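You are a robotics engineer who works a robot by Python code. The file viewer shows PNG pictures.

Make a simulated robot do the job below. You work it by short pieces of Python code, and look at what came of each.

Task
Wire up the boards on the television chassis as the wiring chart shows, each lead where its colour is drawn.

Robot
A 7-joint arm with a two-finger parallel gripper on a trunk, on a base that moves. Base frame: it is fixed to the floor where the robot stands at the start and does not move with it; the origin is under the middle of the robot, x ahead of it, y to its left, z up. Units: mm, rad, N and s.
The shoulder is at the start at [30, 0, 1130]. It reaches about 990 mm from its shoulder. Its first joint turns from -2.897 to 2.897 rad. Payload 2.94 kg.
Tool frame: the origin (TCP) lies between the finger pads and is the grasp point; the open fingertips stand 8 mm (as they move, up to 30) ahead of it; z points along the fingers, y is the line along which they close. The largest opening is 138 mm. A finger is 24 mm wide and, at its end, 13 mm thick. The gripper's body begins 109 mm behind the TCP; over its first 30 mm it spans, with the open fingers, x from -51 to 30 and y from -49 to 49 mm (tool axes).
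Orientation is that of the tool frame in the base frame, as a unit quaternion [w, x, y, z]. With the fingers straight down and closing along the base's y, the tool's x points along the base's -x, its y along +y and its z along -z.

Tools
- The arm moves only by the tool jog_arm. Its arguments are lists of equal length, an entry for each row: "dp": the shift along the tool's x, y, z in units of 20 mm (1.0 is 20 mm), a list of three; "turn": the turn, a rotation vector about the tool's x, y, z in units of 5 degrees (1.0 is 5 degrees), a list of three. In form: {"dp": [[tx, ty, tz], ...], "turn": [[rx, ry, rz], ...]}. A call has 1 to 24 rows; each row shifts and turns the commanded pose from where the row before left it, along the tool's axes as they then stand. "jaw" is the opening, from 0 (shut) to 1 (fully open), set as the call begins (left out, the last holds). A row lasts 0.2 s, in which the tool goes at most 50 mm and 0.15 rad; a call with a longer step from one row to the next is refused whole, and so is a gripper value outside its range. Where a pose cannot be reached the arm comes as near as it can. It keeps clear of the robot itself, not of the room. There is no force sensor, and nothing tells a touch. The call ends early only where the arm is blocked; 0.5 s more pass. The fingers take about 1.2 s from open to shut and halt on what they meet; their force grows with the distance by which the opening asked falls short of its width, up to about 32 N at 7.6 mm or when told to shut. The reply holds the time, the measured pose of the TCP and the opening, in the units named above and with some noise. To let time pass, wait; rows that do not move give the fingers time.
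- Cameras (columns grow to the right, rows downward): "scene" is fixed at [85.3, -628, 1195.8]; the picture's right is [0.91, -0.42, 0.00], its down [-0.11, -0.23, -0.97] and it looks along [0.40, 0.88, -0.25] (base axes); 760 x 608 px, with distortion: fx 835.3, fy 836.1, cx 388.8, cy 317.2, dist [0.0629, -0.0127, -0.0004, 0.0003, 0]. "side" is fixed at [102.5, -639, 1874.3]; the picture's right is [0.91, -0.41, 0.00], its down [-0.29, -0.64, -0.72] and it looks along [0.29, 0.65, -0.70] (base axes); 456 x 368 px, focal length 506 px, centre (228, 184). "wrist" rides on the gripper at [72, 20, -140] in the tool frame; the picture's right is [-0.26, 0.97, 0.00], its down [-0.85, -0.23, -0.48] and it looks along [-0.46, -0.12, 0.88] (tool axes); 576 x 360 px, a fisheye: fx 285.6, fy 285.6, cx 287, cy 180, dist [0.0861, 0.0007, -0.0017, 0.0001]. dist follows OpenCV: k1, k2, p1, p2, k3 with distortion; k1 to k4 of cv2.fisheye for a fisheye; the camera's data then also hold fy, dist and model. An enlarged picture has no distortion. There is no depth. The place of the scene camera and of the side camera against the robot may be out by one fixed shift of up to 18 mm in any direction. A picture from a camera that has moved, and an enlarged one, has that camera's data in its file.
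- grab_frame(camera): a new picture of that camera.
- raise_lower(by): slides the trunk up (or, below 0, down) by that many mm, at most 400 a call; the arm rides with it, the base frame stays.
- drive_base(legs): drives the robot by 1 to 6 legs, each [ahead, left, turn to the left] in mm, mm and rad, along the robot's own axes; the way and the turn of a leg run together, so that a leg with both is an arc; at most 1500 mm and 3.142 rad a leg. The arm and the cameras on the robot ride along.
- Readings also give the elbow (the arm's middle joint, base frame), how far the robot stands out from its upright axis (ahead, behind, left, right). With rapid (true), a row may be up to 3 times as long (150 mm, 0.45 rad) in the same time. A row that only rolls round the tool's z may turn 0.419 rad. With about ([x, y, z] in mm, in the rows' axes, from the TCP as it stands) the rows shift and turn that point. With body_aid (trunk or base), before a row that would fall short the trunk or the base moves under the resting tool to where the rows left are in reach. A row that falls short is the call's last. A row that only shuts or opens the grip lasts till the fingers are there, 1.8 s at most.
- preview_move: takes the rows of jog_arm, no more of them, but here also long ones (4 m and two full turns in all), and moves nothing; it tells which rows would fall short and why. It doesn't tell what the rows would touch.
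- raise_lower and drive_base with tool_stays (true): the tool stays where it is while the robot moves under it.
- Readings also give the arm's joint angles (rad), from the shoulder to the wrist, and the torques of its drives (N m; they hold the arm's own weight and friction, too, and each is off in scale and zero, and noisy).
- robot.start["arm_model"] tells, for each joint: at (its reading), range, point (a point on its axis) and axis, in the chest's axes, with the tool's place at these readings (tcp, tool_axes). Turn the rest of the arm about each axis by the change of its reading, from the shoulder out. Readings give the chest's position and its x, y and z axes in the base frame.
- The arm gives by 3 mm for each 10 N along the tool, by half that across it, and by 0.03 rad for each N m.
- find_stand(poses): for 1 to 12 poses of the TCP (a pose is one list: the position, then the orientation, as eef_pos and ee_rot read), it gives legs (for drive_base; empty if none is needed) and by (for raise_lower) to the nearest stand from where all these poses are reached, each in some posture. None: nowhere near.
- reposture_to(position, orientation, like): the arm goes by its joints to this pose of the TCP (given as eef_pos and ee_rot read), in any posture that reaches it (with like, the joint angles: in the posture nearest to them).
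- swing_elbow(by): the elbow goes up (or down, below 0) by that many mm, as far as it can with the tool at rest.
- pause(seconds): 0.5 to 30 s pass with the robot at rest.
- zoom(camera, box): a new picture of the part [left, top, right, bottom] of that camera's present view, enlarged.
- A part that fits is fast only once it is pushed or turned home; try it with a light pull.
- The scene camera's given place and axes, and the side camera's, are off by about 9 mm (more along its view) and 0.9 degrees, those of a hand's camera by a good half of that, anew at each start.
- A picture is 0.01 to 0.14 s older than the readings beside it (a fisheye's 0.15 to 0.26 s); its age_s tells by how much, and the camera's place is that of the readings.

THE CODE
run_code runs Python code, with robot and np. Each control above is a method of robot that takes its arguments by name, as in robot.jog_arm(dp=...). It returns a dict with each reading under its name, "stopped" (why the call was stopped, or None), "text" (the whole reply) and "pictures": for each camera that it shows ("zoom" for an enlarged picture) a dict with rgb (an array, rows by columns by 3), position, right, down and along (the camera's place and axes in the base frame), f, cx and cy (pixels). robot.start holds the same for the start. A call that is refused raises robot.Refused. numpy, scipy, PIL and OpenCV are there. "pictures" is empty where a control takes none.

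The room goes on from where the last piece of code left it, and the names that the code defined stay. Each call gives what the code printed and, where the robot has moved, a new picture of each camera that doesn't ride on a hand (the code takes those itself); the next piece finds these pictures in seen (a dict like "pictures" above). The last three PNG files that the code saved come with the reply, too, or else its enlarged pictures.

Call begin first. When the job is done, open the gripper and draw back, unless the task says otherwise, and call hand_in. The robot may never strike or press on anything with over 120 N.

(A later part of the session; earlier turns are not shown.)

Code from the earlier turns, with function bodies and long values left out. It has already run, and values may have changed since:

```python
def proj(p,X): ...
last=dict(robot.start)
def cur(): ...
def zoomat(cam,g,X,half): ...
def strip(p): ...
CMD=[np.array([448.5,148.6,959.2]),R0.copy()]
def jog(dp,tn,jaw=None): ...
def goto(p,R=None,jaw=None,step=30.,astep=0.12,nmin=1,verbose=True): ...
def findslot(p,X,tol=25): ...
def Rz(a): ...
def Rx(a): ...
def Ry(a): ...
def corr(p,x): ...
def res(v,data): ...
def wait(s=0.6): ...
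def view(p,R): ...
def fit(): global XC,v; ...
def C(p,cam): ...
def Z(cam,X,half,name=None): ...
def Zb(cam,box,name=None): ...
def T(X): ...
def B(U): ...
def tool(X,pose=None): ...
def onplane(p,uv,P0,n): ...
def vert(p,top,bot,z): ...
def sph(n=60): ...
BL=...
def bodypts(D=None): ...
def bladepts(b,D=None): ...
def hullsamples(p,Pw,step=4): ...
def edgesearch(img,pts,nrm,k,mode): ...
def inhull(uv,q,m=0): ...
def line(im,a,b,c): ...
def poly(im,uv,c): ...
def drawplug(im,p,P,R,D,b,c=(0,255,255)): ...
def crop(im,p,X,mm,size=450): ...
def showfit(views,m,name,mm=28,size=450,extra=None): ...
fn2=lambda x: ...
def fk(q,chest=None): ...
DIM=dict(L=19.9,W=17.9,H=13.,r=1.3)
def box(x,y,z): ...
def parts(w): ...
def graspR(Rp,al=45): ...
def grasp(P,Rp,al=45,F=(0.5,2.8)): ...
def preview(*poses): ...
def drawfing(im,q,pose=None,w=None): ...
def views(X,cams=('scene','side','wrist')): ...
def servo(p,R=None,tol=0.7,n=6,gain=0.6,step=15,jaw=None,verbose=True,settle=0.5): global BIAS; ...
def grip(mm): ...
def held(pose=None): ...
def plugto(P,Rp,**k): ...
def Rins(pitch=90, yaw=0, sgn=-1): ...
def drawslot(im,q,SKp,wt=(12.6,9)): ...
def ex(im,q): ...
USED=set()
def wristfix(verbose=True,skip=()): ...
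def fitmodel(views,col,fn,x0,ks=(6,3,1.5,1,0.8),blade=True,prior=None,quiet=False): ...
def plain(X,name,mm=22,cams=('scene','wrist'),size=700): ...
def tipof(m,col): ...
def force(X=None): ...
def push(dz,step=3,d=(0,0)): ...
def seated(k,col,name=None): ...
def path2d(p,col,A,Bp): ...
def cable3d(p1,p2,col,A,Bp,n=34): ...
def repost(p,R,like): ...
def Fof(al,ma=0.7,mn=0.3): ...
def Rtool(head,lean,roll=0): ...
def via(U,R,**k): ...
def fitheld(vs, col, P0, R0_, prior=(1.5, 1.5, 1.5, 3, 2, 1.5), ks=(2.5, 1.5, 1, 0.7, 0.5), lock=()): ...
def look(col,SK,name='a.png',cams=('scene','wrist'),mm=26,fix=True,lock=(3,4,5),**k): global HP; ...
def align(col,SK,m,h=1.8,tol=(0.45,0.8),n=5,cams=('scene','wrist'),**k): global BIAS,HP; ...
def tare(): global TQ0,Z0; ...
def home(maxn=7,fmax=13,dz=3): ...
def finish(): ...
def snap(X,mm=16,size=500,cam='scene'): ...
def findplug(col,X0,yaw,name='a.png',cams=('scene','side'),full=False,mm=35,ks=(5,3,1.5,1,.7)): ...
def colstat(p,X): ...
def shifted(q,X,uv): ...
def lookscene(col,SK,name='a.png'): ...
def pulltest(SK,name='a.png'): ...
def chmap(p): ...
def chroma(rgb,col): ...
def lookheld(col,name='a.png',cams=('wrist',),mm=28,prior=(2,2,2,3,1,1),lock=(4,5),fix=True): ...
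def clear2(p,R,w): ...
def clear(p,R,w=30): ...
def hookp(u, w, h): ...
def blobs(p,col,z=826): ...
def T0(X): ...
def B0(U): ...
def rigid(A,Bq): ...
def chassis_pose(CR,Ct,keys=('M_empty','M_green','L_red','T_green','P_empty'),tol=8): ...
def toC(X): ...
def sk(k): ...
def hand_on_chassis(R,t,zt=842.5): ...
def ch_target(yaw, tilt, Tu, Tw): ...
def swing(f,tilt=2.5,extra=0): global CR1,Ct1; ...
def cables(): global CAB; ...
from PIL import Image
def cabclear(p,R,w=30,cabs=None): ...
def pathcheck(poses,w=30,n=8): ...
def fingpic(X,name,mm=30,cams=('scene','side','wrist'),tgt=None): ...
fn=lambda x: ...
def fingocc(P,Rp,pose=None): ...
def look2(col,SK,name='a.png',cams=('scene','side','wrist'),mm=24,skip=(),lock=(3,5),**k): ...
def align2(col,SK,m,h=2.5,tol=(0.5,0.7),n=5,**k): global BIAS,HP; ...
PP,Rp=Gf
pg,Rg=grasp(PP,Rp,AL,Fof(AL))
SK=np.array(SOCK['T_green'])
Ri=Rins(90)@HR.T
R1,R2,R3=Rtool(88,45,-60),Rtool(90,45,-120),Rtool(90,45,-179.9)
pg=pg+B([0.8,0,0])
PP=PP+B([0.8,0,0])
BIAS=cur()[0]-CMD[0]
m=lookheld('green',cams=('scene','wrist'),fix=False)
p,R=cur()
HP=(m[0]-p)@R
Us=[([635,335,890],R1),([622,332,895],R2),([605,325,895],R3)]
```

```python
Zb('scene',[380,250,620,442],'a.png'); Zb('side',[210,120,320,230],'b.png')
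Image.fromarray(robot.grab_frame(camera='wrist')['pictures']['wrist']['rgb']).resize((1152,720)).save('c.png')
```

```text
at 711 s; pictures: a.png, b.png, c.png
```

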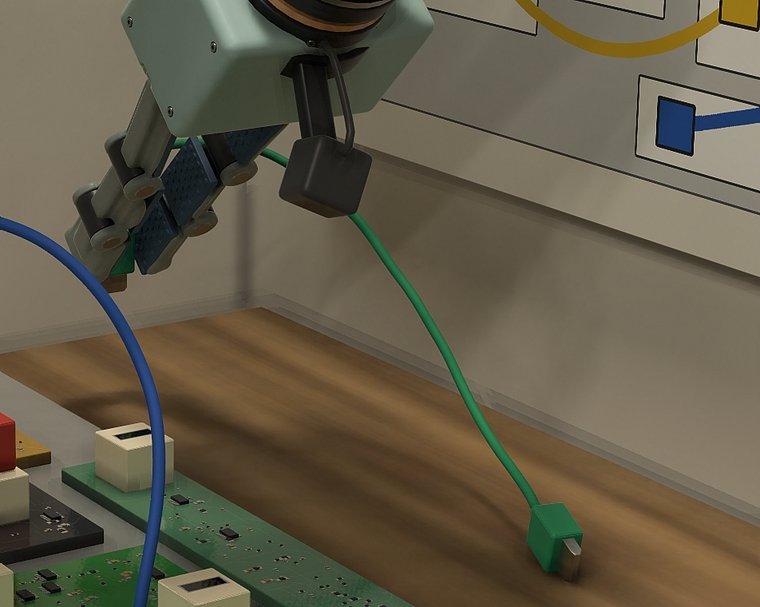

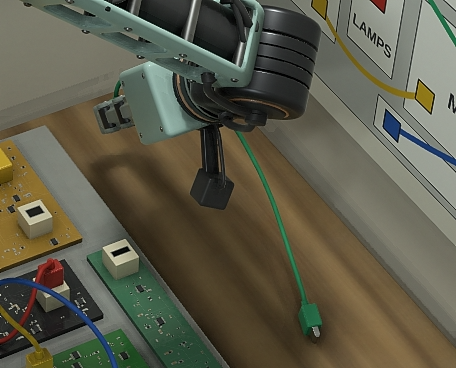

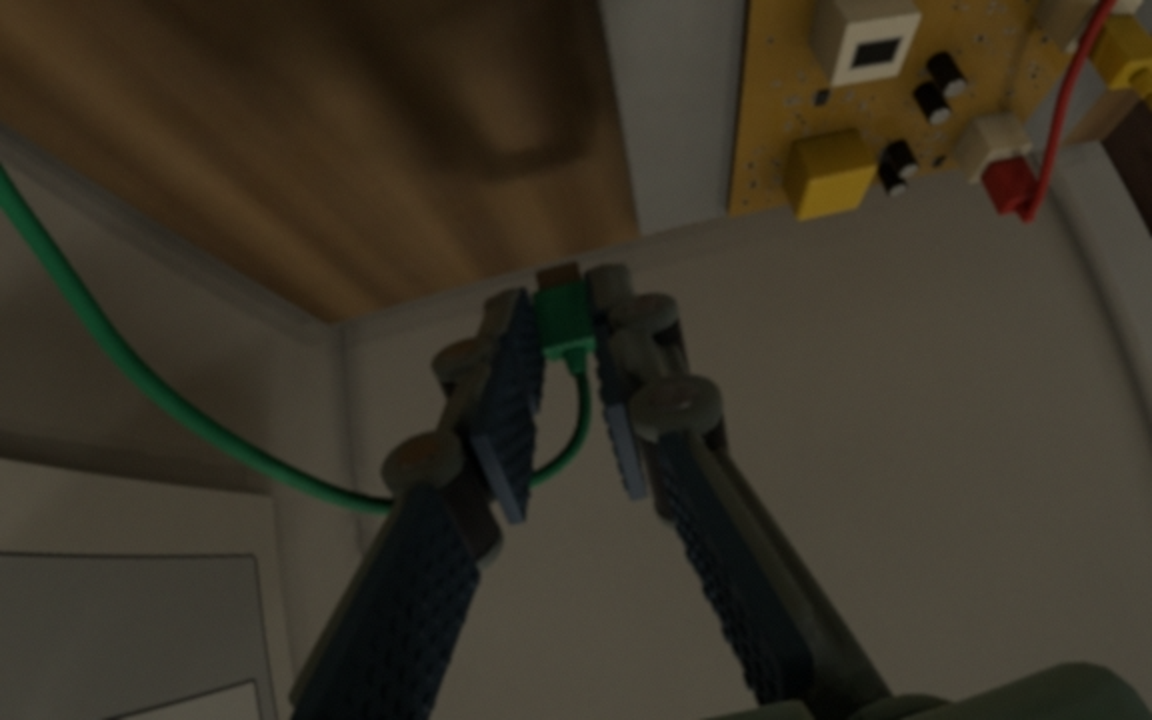

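```python
U=T(SK)+[0,0,10+9.5+10]
W=[(B([560,265,893])-Ri@HP,Ri),(B(U)-Ri@HP,Ri)]; pathcheck(W,18); preview(*W)
via([560,265,893],Ri); via(U-[0,2.5,0],Ri,step=15); wait(0.8); print(last['elbow'])
m=look('green',SK)
```

```text
leg to [560. 241. 911.] walls/height [ 77. 111.  61.] {'yel': ('cam', 108), 'blue': ('cam', 78), 'red': ('fr', 60)}
leg to [544. 183. 903.] walls/height [122. 171.  54.] {'yel': ('fr', 95), 'blue': ('cam', 59), 'red': ('fr', 34)}
every row is in reach
clear [122 171  61]
at [542.4 281.2 911. ] err [-0.17  2.32  0.34] rot err deg [-0.08  0.19 -0.18] w 17.8 t 712.1 q [-0.48  0.87 -0.44  1.64  1.33  1.17 -2.34]
clear [138 232  54]
at [530.2 220.  903.6] err [-0.33  2.25  0.69] rot err deg [ 0.18  0.24 -0.07] w 17.8 t 713.6 q [-0.4   0.85 -0.47  1.72  1.31  1.22 -2.46]
[305.4, 100.5, 1341.1]
wristfix [-0.05 -0.39 -0.08  0.05 -0.01  0.  ] [('T_green', [-0.0, -0.0])]
fit [-0.61 -1.03 -1.7   0.    0.    0.  ] n [16, 24, 56, 47] med 0.103
tip-socket (u,w,z) [-1.06 -0.93  9.02] axis [-0. -0. -1.] width axis [ 1. -0. -0.]
HP [-2.66  1.14 30.04]
at 715 s; pictures: scene, side, a.png
```

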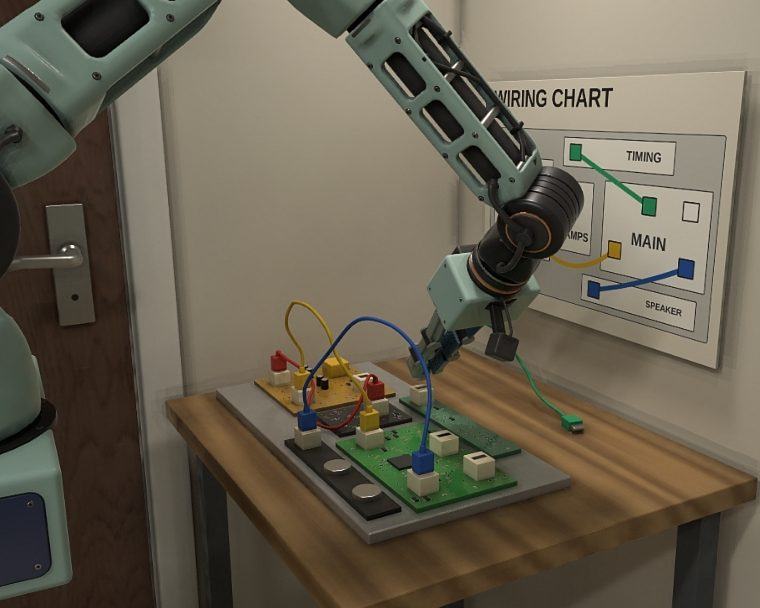

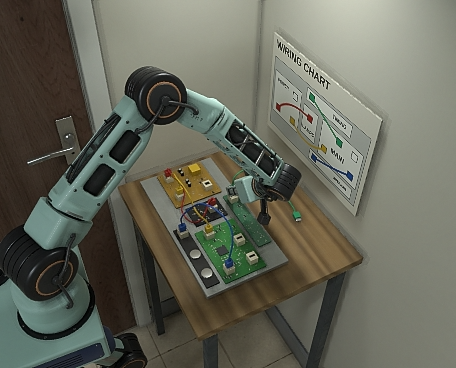

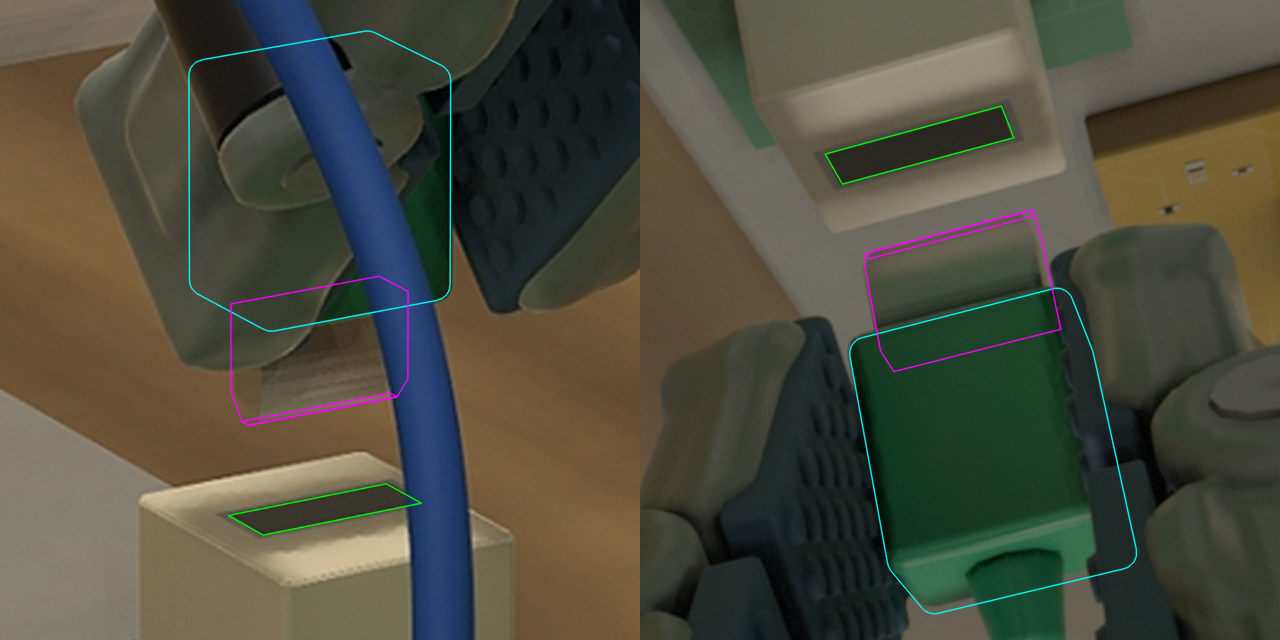

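```python
m=align('green',SK,m,h=2.8,tol=(0.5,0.7))
```

```text
wristfix [-0.1   0.92  0.13 -0.11 -0.01 -0.  ] [('T_green', [-0.0, 0.0])]
fit [-0.08  0.13  0.43  0.    0.    0.  ] n [15, 23, 59, 45] med 0.073
tip-socket (u,w,z) [ 0.76 -0.05  1.6 ] axis [-0. -0. -1.] width axis [ 1.  0. -0.]
HP [-3.06  1.21 29.83]
wristfix [-0.21  0.19  0.03 -0.03 -0.03 -0.01] [('T_green', [-0.0, 0.0])]
fit [ 0.23  2.37 -1.11  0.    0.    0.  ] n [1, 27, 62, 49] med 0.075
tip-socket (u,w,z) [0.55 1.28 1.14] axis [-0. -0. -1.] width axis [ 1. -0. -0.]
HP [-3.95  0.82 32.28]
wristfix [-0.22  0.19  0.03 -0.02 -0.03 -0.01] [('T_green', [-0.0, 0.0])]
fit [ 0.02  0.25 -0.13  0.    0.    0.  ] n [0, 29, 61, 47] med 0.065
tip-socket (u,w,z) [0.59 1.53 1.01] axis [-0. -0. -1.] width axis [ 1. -0. -0.]
HP [-4.03  0.78 32.55]
wristfix [ 0.12 -0.17 -0.03  0.02  0.02  0.  ] [('T_green', [0.0, -0.0])]
fit [ 0.01 -3.47  1.57  0.    0.    0.  ] n [14, 6, 33, 45] med 0.053
tip-socket (u,w,z) [-0.83 -3.16  3.68] axis [-0. -0. -1.] width axis [ 1. -0. -0.]
HP [-2.69  1.01 28.99]
wristfix [ 0.08 -0.27 -0.05  0.04  0.01  0.  ] [('T_green', [0.0, -0.0])]
fit [-0.28 -0.42 -0.16  0.    0.    0.  ] n [20, 25, 56, 46] med 0.095
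tip-socket (u,w,z) [-0.03 -2.13  5.02] axis [-0. -0. -1.] width axis [ 1. -0. -0.]
HP [-2.29  1.32 28.82]
at 721 s; pictures: scene, side, a.png
```

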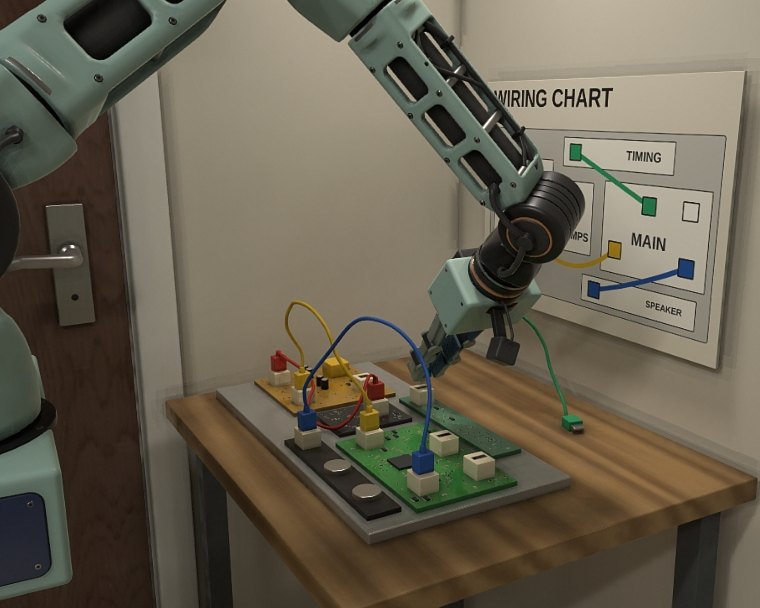

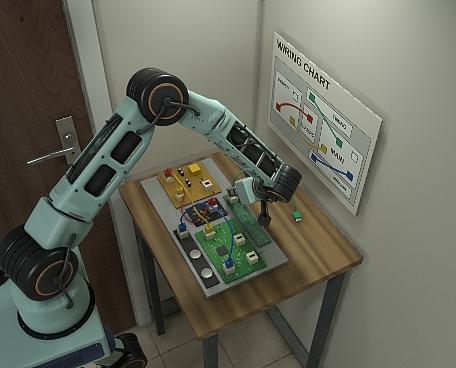

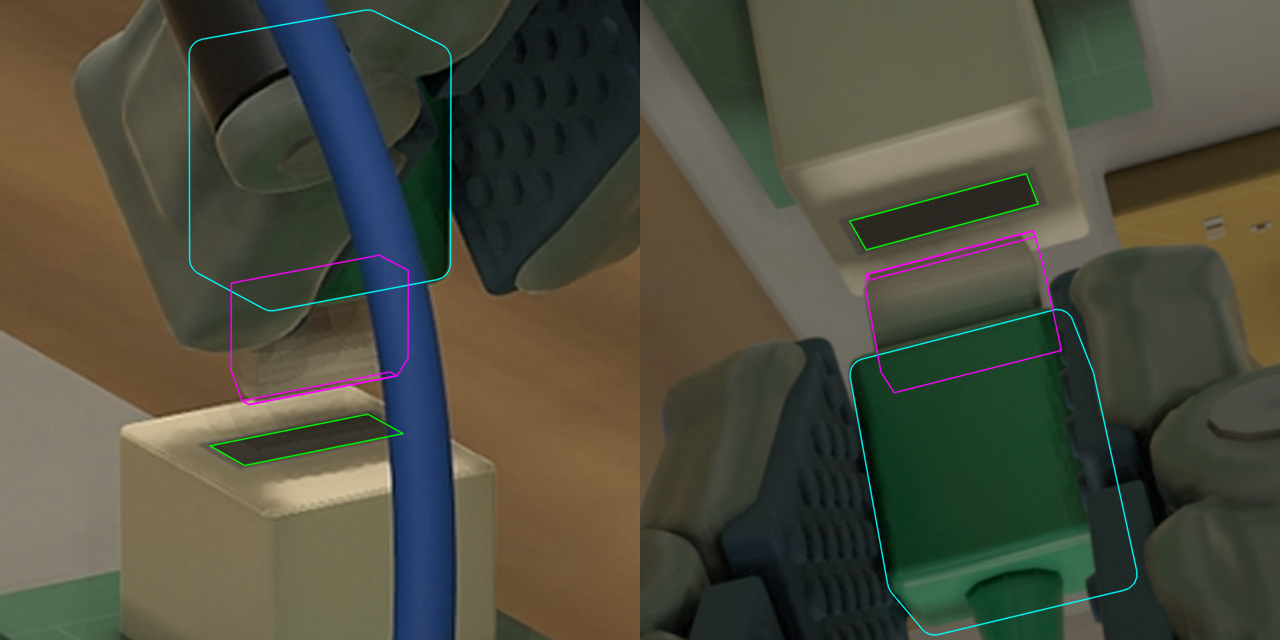

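```python
X=SK+[0,0,5]; ims=[]; QS={}
xw=wristfix()
for c in ('scene','side','wrist'):
    p=Z(c,X,{'scene':62,'side':38,'wrist':48}[c]); 
    if c=='wrist': p=corr(p,xw)
    im,q=crop(p['rgb'],p,X,16,640); QS[c]=q; im=(255*(im/255.)**0.75).astype(np.uint8); ims.append(im)
Image.fromarray(np.hstack(ims)).save('a.png')
for c,q in QS.items():
    print(c,'slot',proj(q,SK+B(box([-7.5,7.5],[-2.75,2.75],[0]))).round().tolist())
    print(c,'blade',proj(q,bladepts(BL['green'],DIM)@m[1].T+m[0]).round().tolist())
print(T(bladepts(BL['green'],DIM)@m[1].T).round(1).tolist())
```

```text
wristfix [ 0.08 -0.27 -0.05  0.04  0.01  0.  ] [('T_green', [0.0, -0.0])]
scene slot [[219.0, 457.0], [163.0, 425.0], [477.0, 405.0], [420.0, 373.0]]
scene blade [[197.0, 160.0], [439.0, 114.0], [486.0, 139.0], [244.0, 185.0], [197.0, 303.0], [438.0, 257.0], [486.0, 282.0], [244.0, 329.0], [215.0, 351.0], [456.0, 304.0], [468.0, 311.0], [226.0, 358.0]]
side slot [[213.0, 475.0], [161.0, 405.0], [476.0, 374.0], [423.0, 304.0]]
side blade [[198.0, 231.0], [445.0, 138.0], [488.0, 195.0], [241.0, 288.0], [196.0, 336.0], [442.0, 243.0], [485.0, 300.0], [239.0, 394.0], [211.0, 386.0], [457.0, 293.0], [468.0, 307.0], [222.0, 400.0]]
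wrist slot [[437.0, 166.0], [457.0, 217.0], [144.0, 245.0], [171.0, 293.0]]
wrist blade [[496.0, 460.0], [218.0, 531.0], [196.0, 496.0], [480.0, 424.0], [466.0, 323.0], [192.0, 393.0], [170.0, 356.0], [450.0, 283.0], [452.0, 272.0], [177.0, 343.0], [172.0, 334.0], [449.0, 262.0]]
[[-7.0, 2.2, -9.9], [7.0, 2.2, -10.0], [7.0, -2.3, -10.0], [-7.0, -2.3, -9.9], [-7.1, 2.2, -17.4], [6.9, 2.2, -17.5], [6.9, -2.3, -17.5], [-7.1, -2.3, -17.4], [-7.1, 0.5, -19.4], [6.9, 0.5, -19.5], [6.9, -0.6, -19.5], [-7.1, -0.6, -19.4]]
at 721 s; pictures: a.png
```

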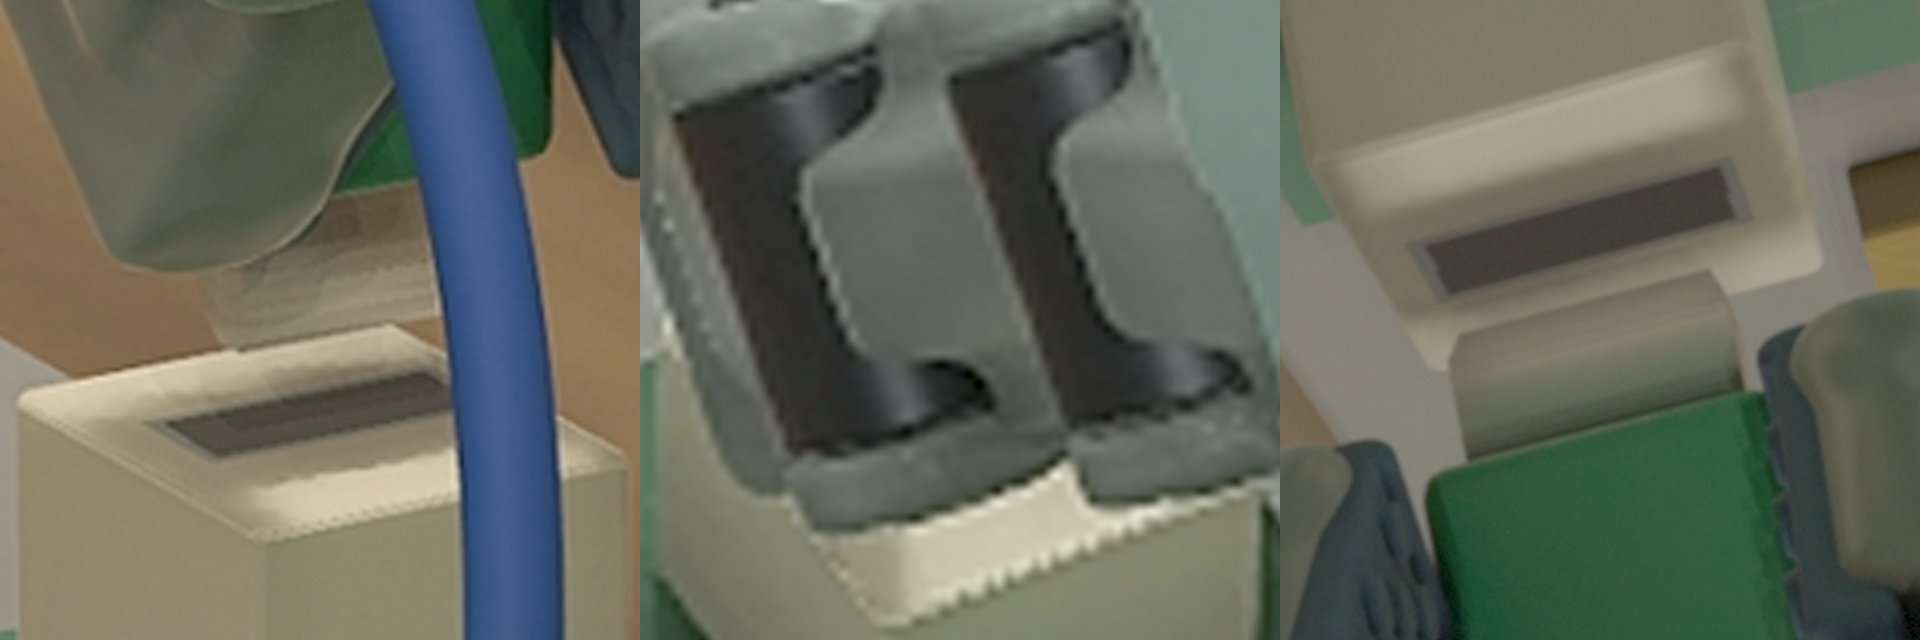

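```python
HP0=np.array([-2.5,1.2,29.3])
goto(CMD[0]+B([0,2.0,-1.8]),step=6,verbose=False); wait(0.8); HP=HP0.copy(); print('kin',T(tipof(held(),'green')-SK))
m=look('green',SK,ks=(1.2,1,.7,.5))
```

```text
kin [-0.53 -0.18  2.75]
wristfix [ 0.48 -0.25 -0.03  0.03  0.06  0.01] [('T_green', [0.0, -0.0])]
fit [0.82 1.86 0.2  0.   0.   0.  ] n [18, 14, 62, 52] med 0.095
tip-socket (u,w,z) [0.42 1.62 2.95] axis [-0. -0. -1.] width axis [ 1.  0. -0.]
HP [-3.92  0.25 30.43]
at 722 s; pictures: scene, side, a.png
```

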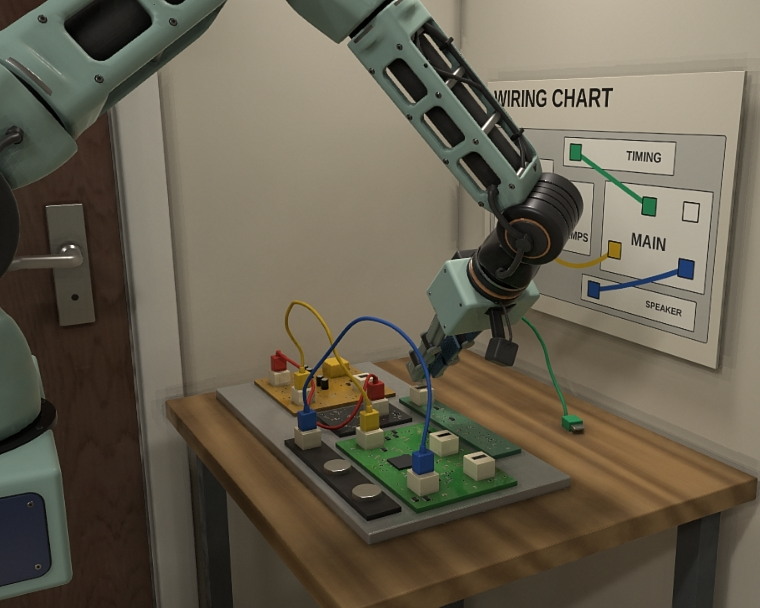

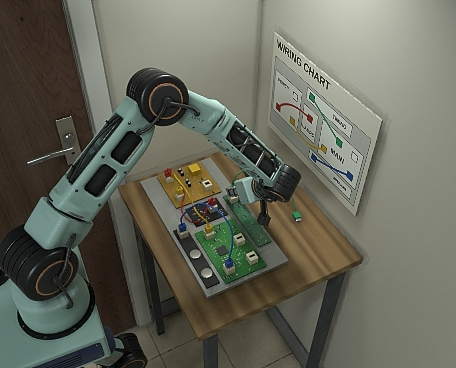

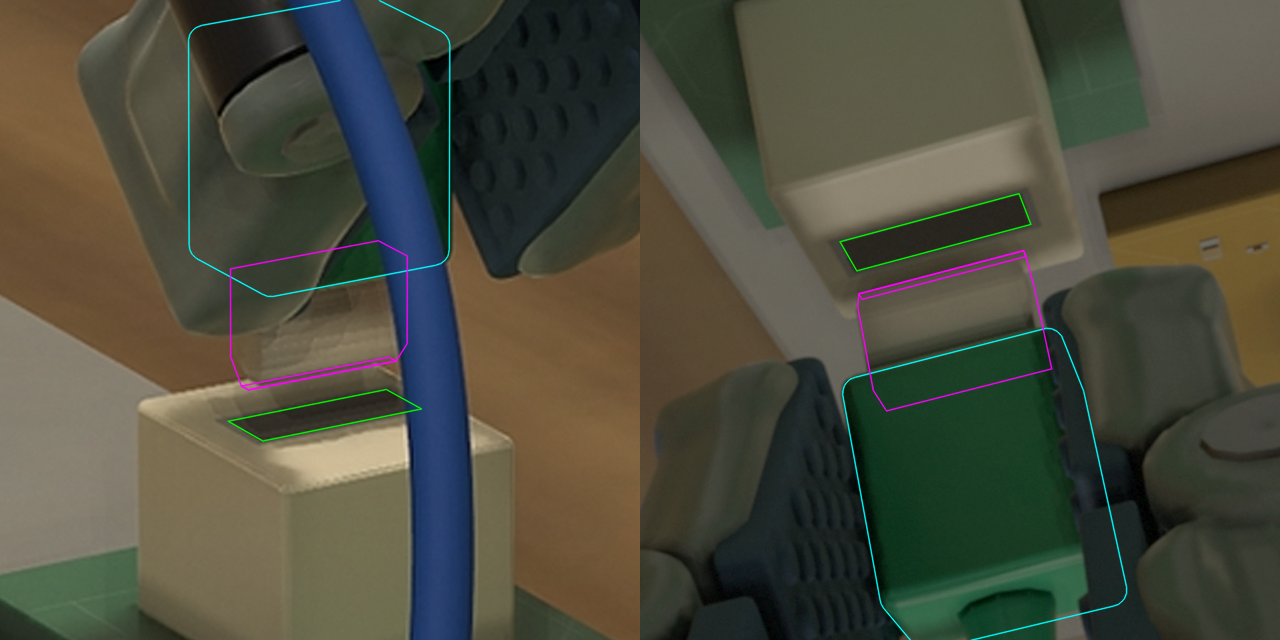

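```python
USED.add('T_green'); tare(); push(6.5,d=(-0.2,-0.8))
plain(SK+[0,0,6],'a.png',mm=18)
```

```text
tare at [530.7 221.8 897. ] meas-cmd [-0.03  0.86 -0.15]
push 6.5 at [531.8 221.  892. ] meas-cmd [1.22 0.87 1.35] rot [ 0.1   0.17 -0.1 ] w 17.8 F [-0.31  0.3  -2.7 ]
at 726 s; pictures: scene, side, a.png
```

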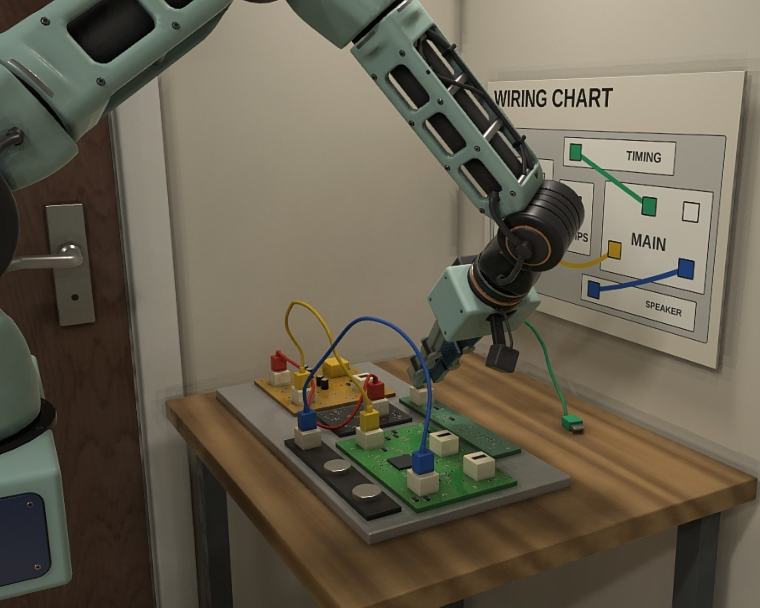

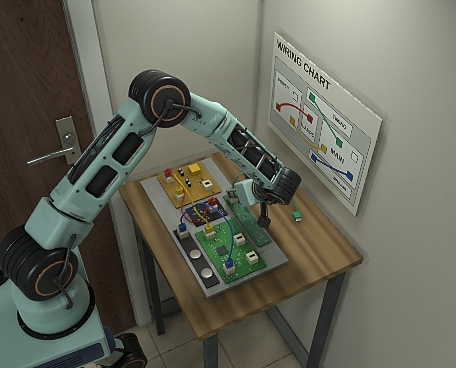

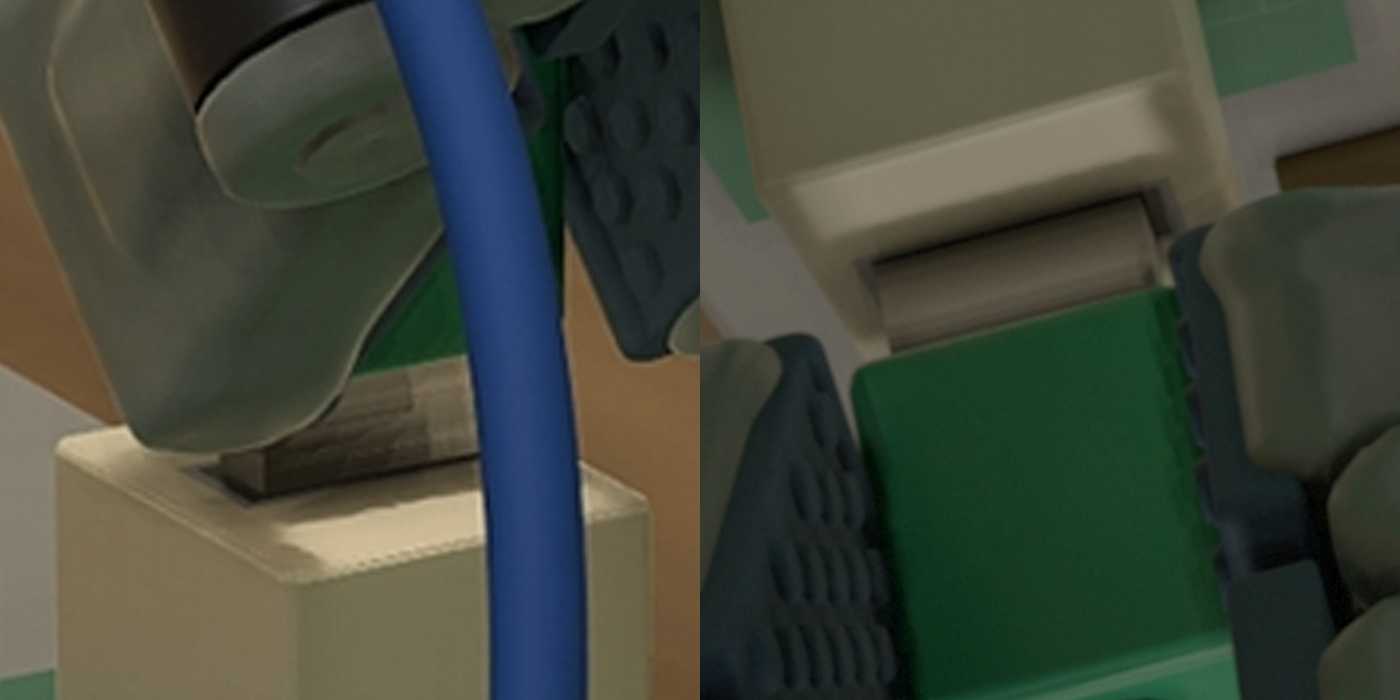

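```python
home(maxn=6,fmax=11.5)
plain(SK+[0,0,6],'a.png',mm=18)
```

```text
push 3 at [530.9 221.6 889.6] meas-cmd [0.32 1.47 1.95] rot [ 0.25  0.17 -0.11] w 17.8 F [-0.2   0.35 -4.61]
push 3 at [531.2 221.6 889.1] meas-cmd [0.62 1.47 4.45] rot [ 0.47  0.03 -0.17] w 17.8 F [-1.34  0.72 -6.95]
push 3 at [530.1 222.5 886.6] meas-cmd [-0.48  2.37  4.95] rot [ 0.44  0.06 -0.24] w 17.8 F [-1.28  0.85 -6.31]
push 3 at [530.8 222.6 885. ] meas-cmd [0.22 2.47 6.35] rot [ 0.55 -0.04 -0.2 ] w 17.8 F [-1.44  0.88 -7.58]
push 3 at [530.9 222.4 884.9] meas-cmd [0.32 2.27 9.25] rot [ 0.87  0.09 -0.06] w 17.8 F [  0.48   0.08 -12.7 ]
travel 12.100000000000023
at 731 s; pictures: scene, side, a.png
```

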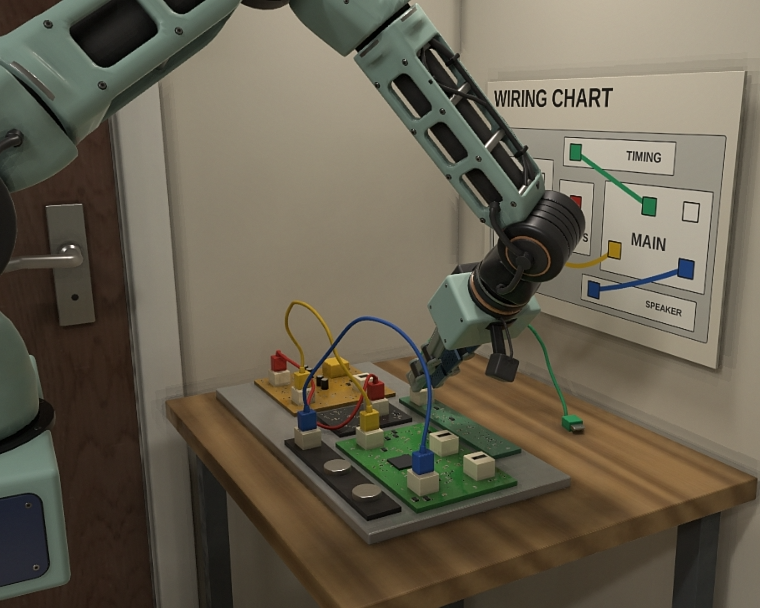

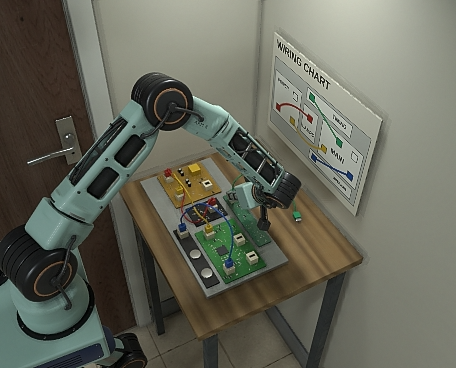

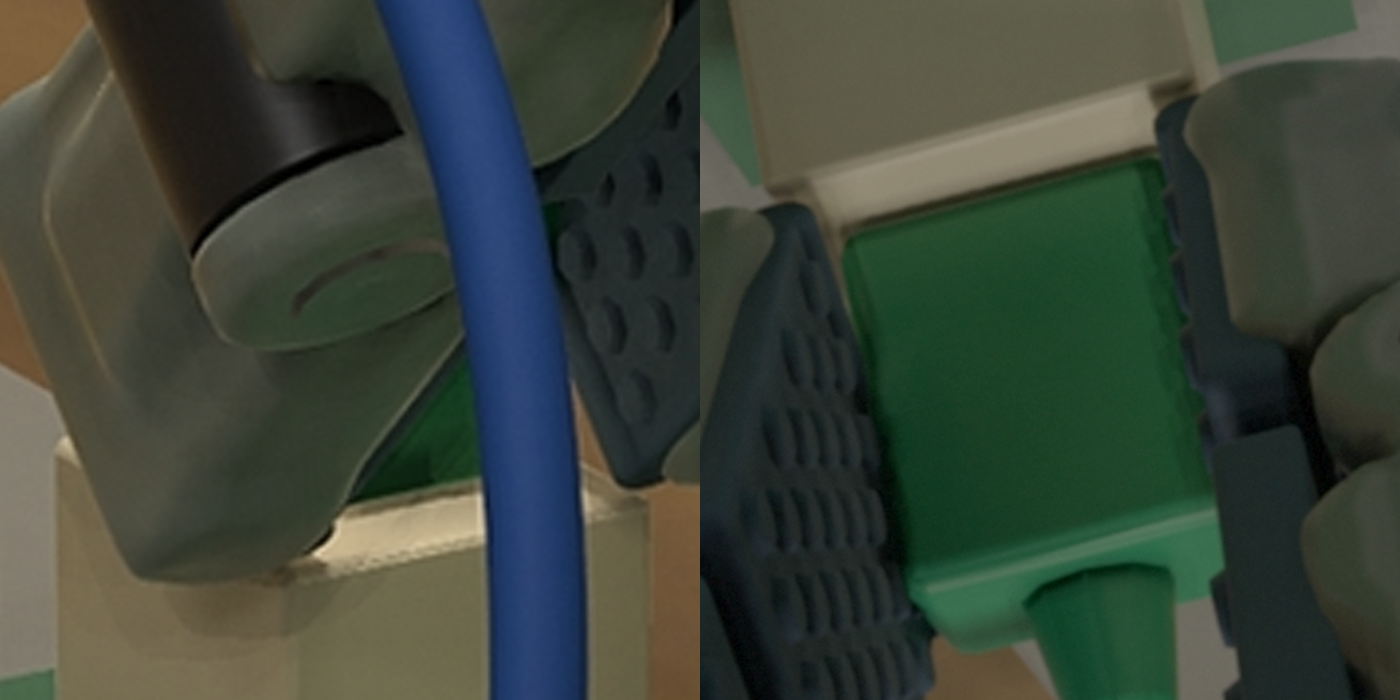

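```python
def snap(X,mm=16,size=500,cam='wrist'):
    p=Z(cam,X,62 if cam=='scene' else 48); return crop(p['rgb'],p,X,mm,size)[0]
i1=snap(SK+[0,0,4]); gap=cur()[0][2]-CMD[0][2]; push(-gap); push(-3.5); i2=snap(SK+[0,0,4]); push(3.5)
grip(25); goto(CMD[0]+[0,0,2.5],step=4,verbose=False); wait(0.5); print(cur()[0]); i3=snap(SK+[0,0,4])
Image.fromarray(np.hstack([i1,i2,i3])).save('a.png')
```

```text
push -9.247875213868156 at [531.1 222.9 885.2] meas-cmd [0.52 2.77 0.3 ] rot [ 0.02  0.39 -0.01] w 17.8 F [ 1.85 -0.46  0.05]
push -3.5 at [531.9 220.2 885.9] meas-cmd [ 1.32  0.07 -2.5 ] rot [-0.53  0.49  0.13] w 17.8 F [2.75 0.25 4.41]
push 3.5 at [531.8 220.  885.7] meas-cmd [ 1.22 -0.13  0.8 ] rot [-0.08  0.28  0.03] w 17.8 F [ 2.09  1.13 -1.27]
grip 25.0 [531.3 221.6 884.2]
[531.5 222.7 886.4]
at 738 s; pictures: scene, side, a.png
```

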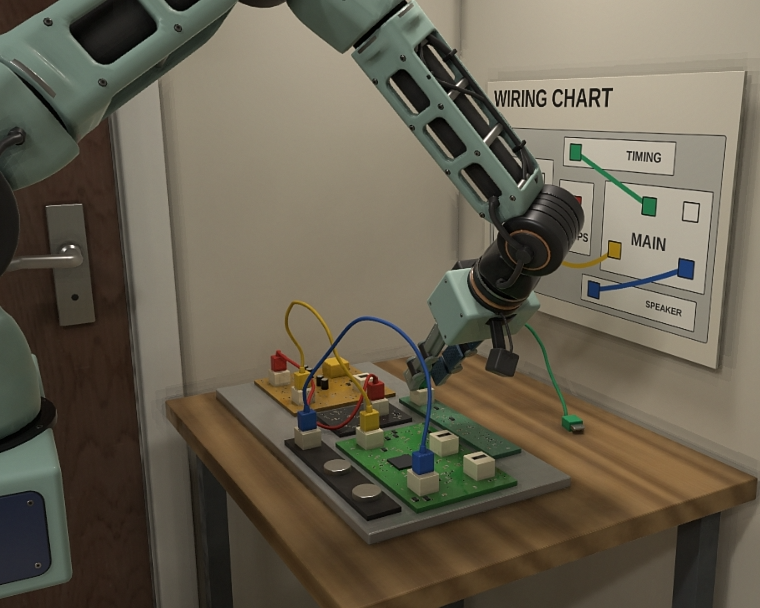

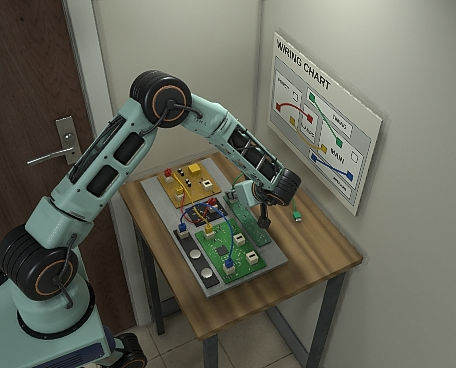

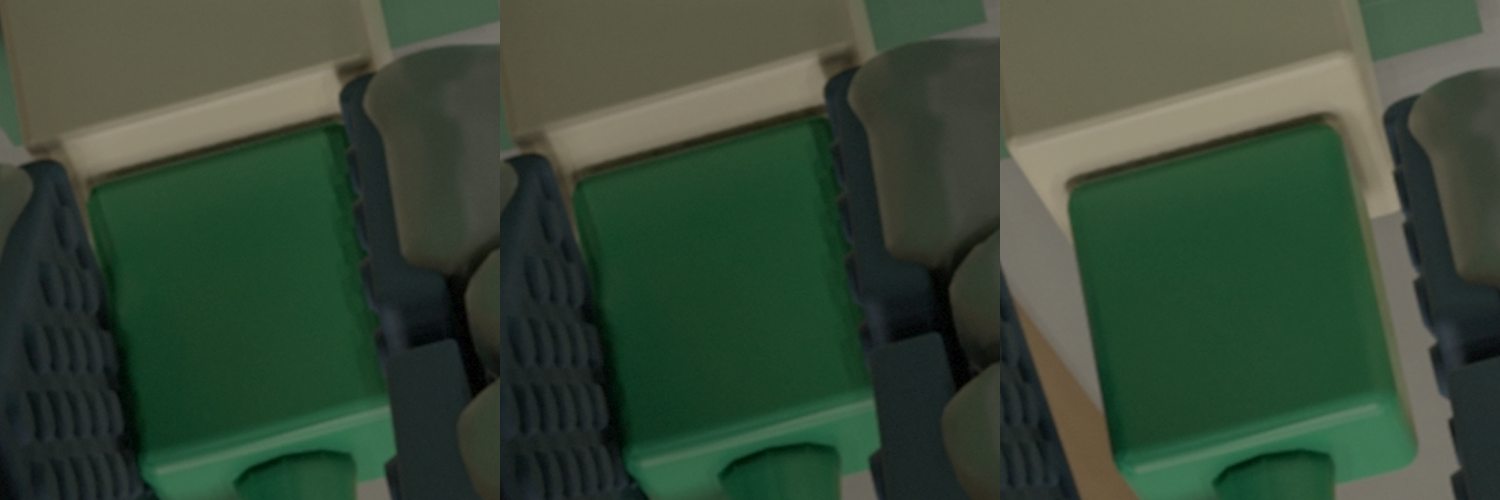

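```python
goto(CMD[0]+B([-0.8,-0.8,1.0]),step=4,verbose=False); wait(0.5)
tare(); grip(0); home(maxn=4,fmax=10.5); i1=snap(SK+[0,0,4]); gap=cur()[0][2]-CMD[0][2]; push(-gap+0.5)
grip(28); i2=snap(SK+[0,0,4])
Image.fromarray(np.hstack([i1,i2])).save('a.png'); Zb('scene',[380,280,620,472],'b.png')
Image.fromarray(robot.grab_frame(camera='wrist')['pictures']['wrist']['rgb']).resize((1152,720)).save('c.png')
```

```text
tare at [530.7 222.  887.4] meas-cmd [ 0.86  2.72 -1.  ]
grip 18.3 [530.8 222.  887.4]
push 3 at [530.7 221.8 887.2] meas-cmd [0.86 2.52 1.8 ] rot [0.44 0.09 0.12] w 18.3 F [-1.06 -0.9  -2.8 ]
push 3 at [530.7 221.6 887.1] meas-cmd [0.86 2.32 4.7 ] rot [ 0.91 -0.    0.17] w 18.3 F [-0.81 -1.02 -7.02]
push 3 at [530.8 220.8 885.1] meas-cmd [0.96 1.52 5.7 ] rot [ 1.24 -0.02  0.24] w 18.3 F [ -0.64  -1.08 -11.49]
travel 2.2999999999999545
push -5.2000000000000455 at [530.6 221.2 885.3] meas-cmd [0.76 1.92 0.7 ] rot [ 0.63 -0.18 -0.08] w 18.3 F [-2.83 -0.72 -4.37]
grip 28.1 [530.8 221.6 882.7]
at 747 s; pictures: scene, side, a.png, b.png, c.png
```

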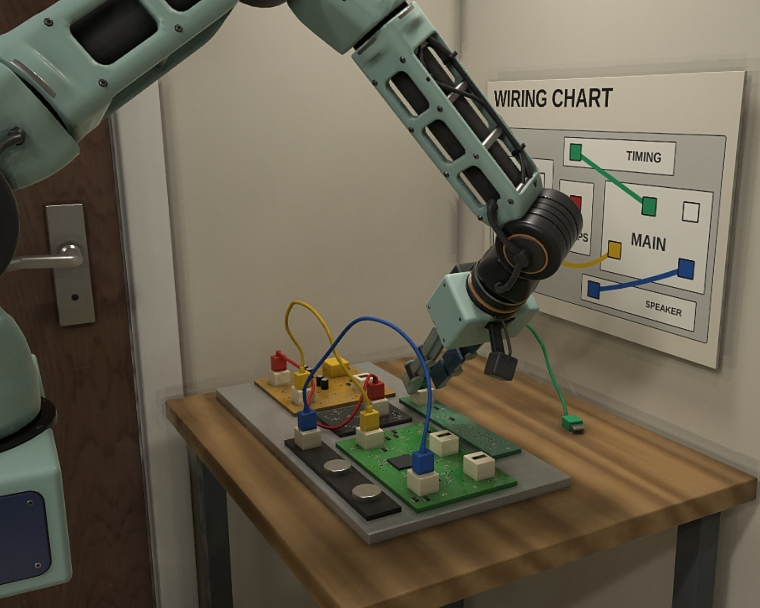

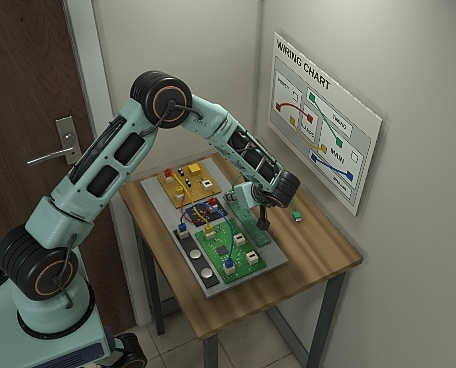

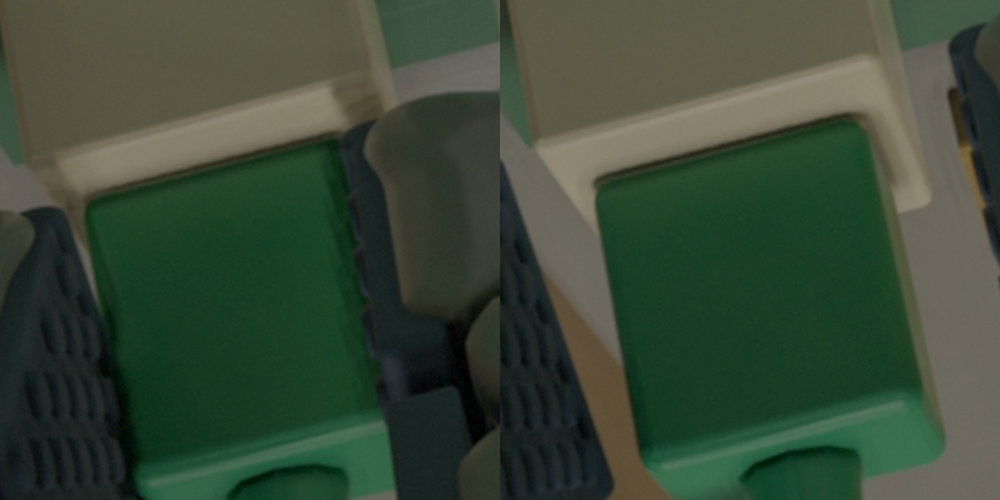

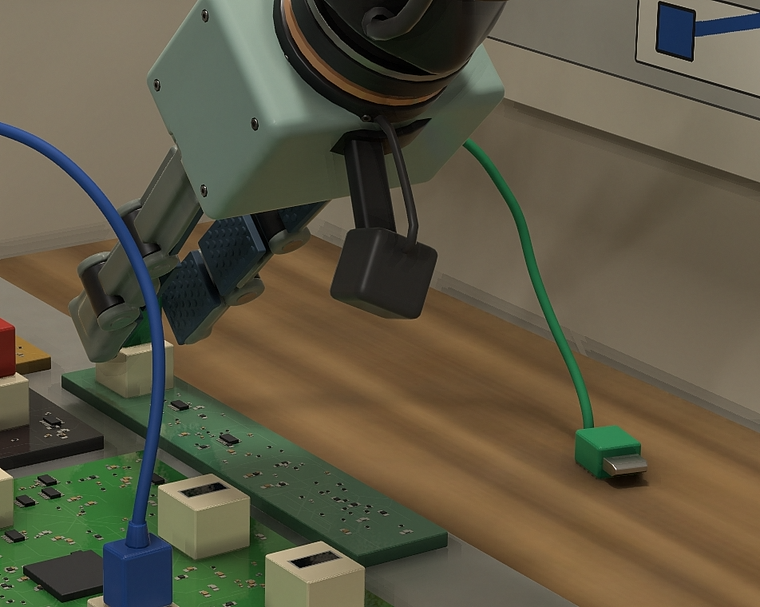

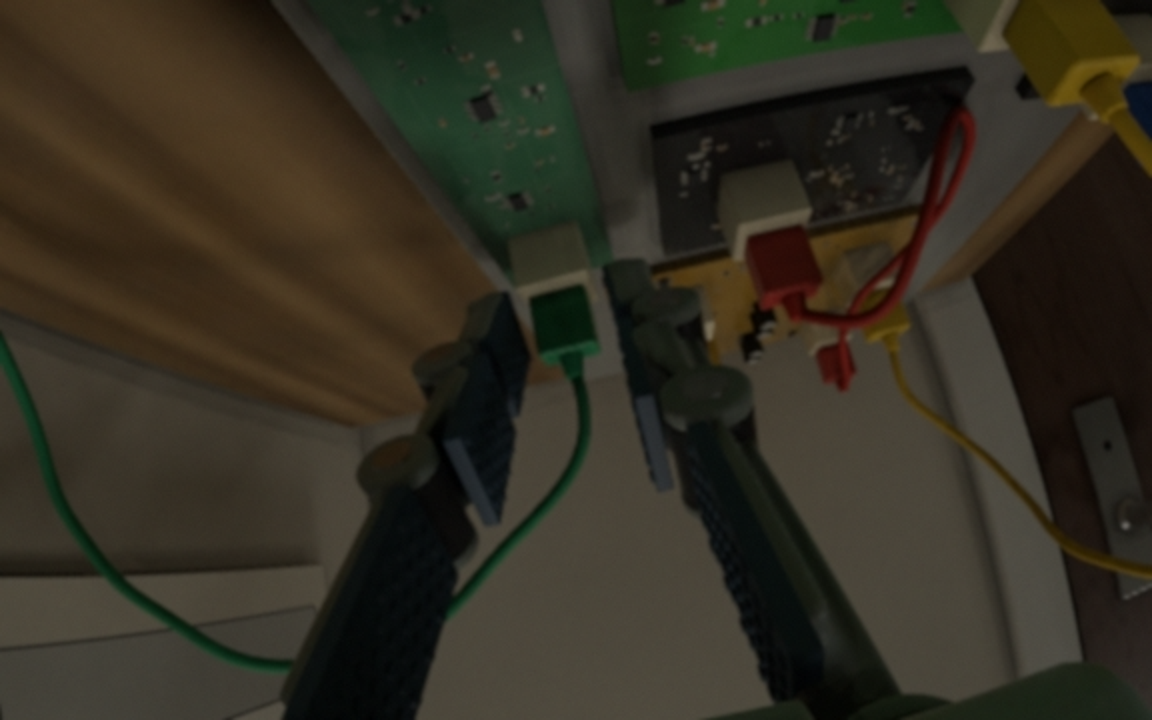

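```python
zt=CMD[1][:,2]; W=[(CMD[0]-zt*35+[0,0,1],CMD[1].copy()),(CMD[0]-zt*100+B([-10,-15,0]),CMD[1].copy())]; pathcheck(W,28); preview(*W)
goto(*W[0],step=10); goto(*W[1],step=15); wait(0.8)
Zb('scene',[380,260,640,468],'a.png'); Zb('side',[200,140,330,270],'b.png')
print(seated('T_green','green','c.png'))
```

```text
leg to [544. 158. 910.] walls/height [138. 230.  35.] {'yel': ('fr', 84), 'blue': ('body', 55), 'red': ('fr', 29)}
leg to [534.  97. 955.] walls/height [138. 255.  61.] {'yel': ('fr', 77), 'blue': ('body', 54), 'red': ('fr', 35)}
every row is in reach
at [532.8 198.5 909.1] err [ 1.26  3.91 -1.25] rot err deg [ 0.   -0.03 -0.27] w 28.1 t 748.5 q [-0.36  0.84 -0.47  1.72  1.28  1.24 -2.47]
at [526.2 136.3 956.6] err [0.44 3.22 1.29] rot err deg [0.03 0.03 0.02] w 28.1 t 750.1 q [-0.29  0.76 -0.55  1.73  1.18  1.35 -2.48]
fit [ 0.87  0.37 -0.24] n [62, 37] med 0.041
[ 0.87  0.37 -0.24]
at 751 s; pictures: scene, side, a.png, b.png, c.png
```

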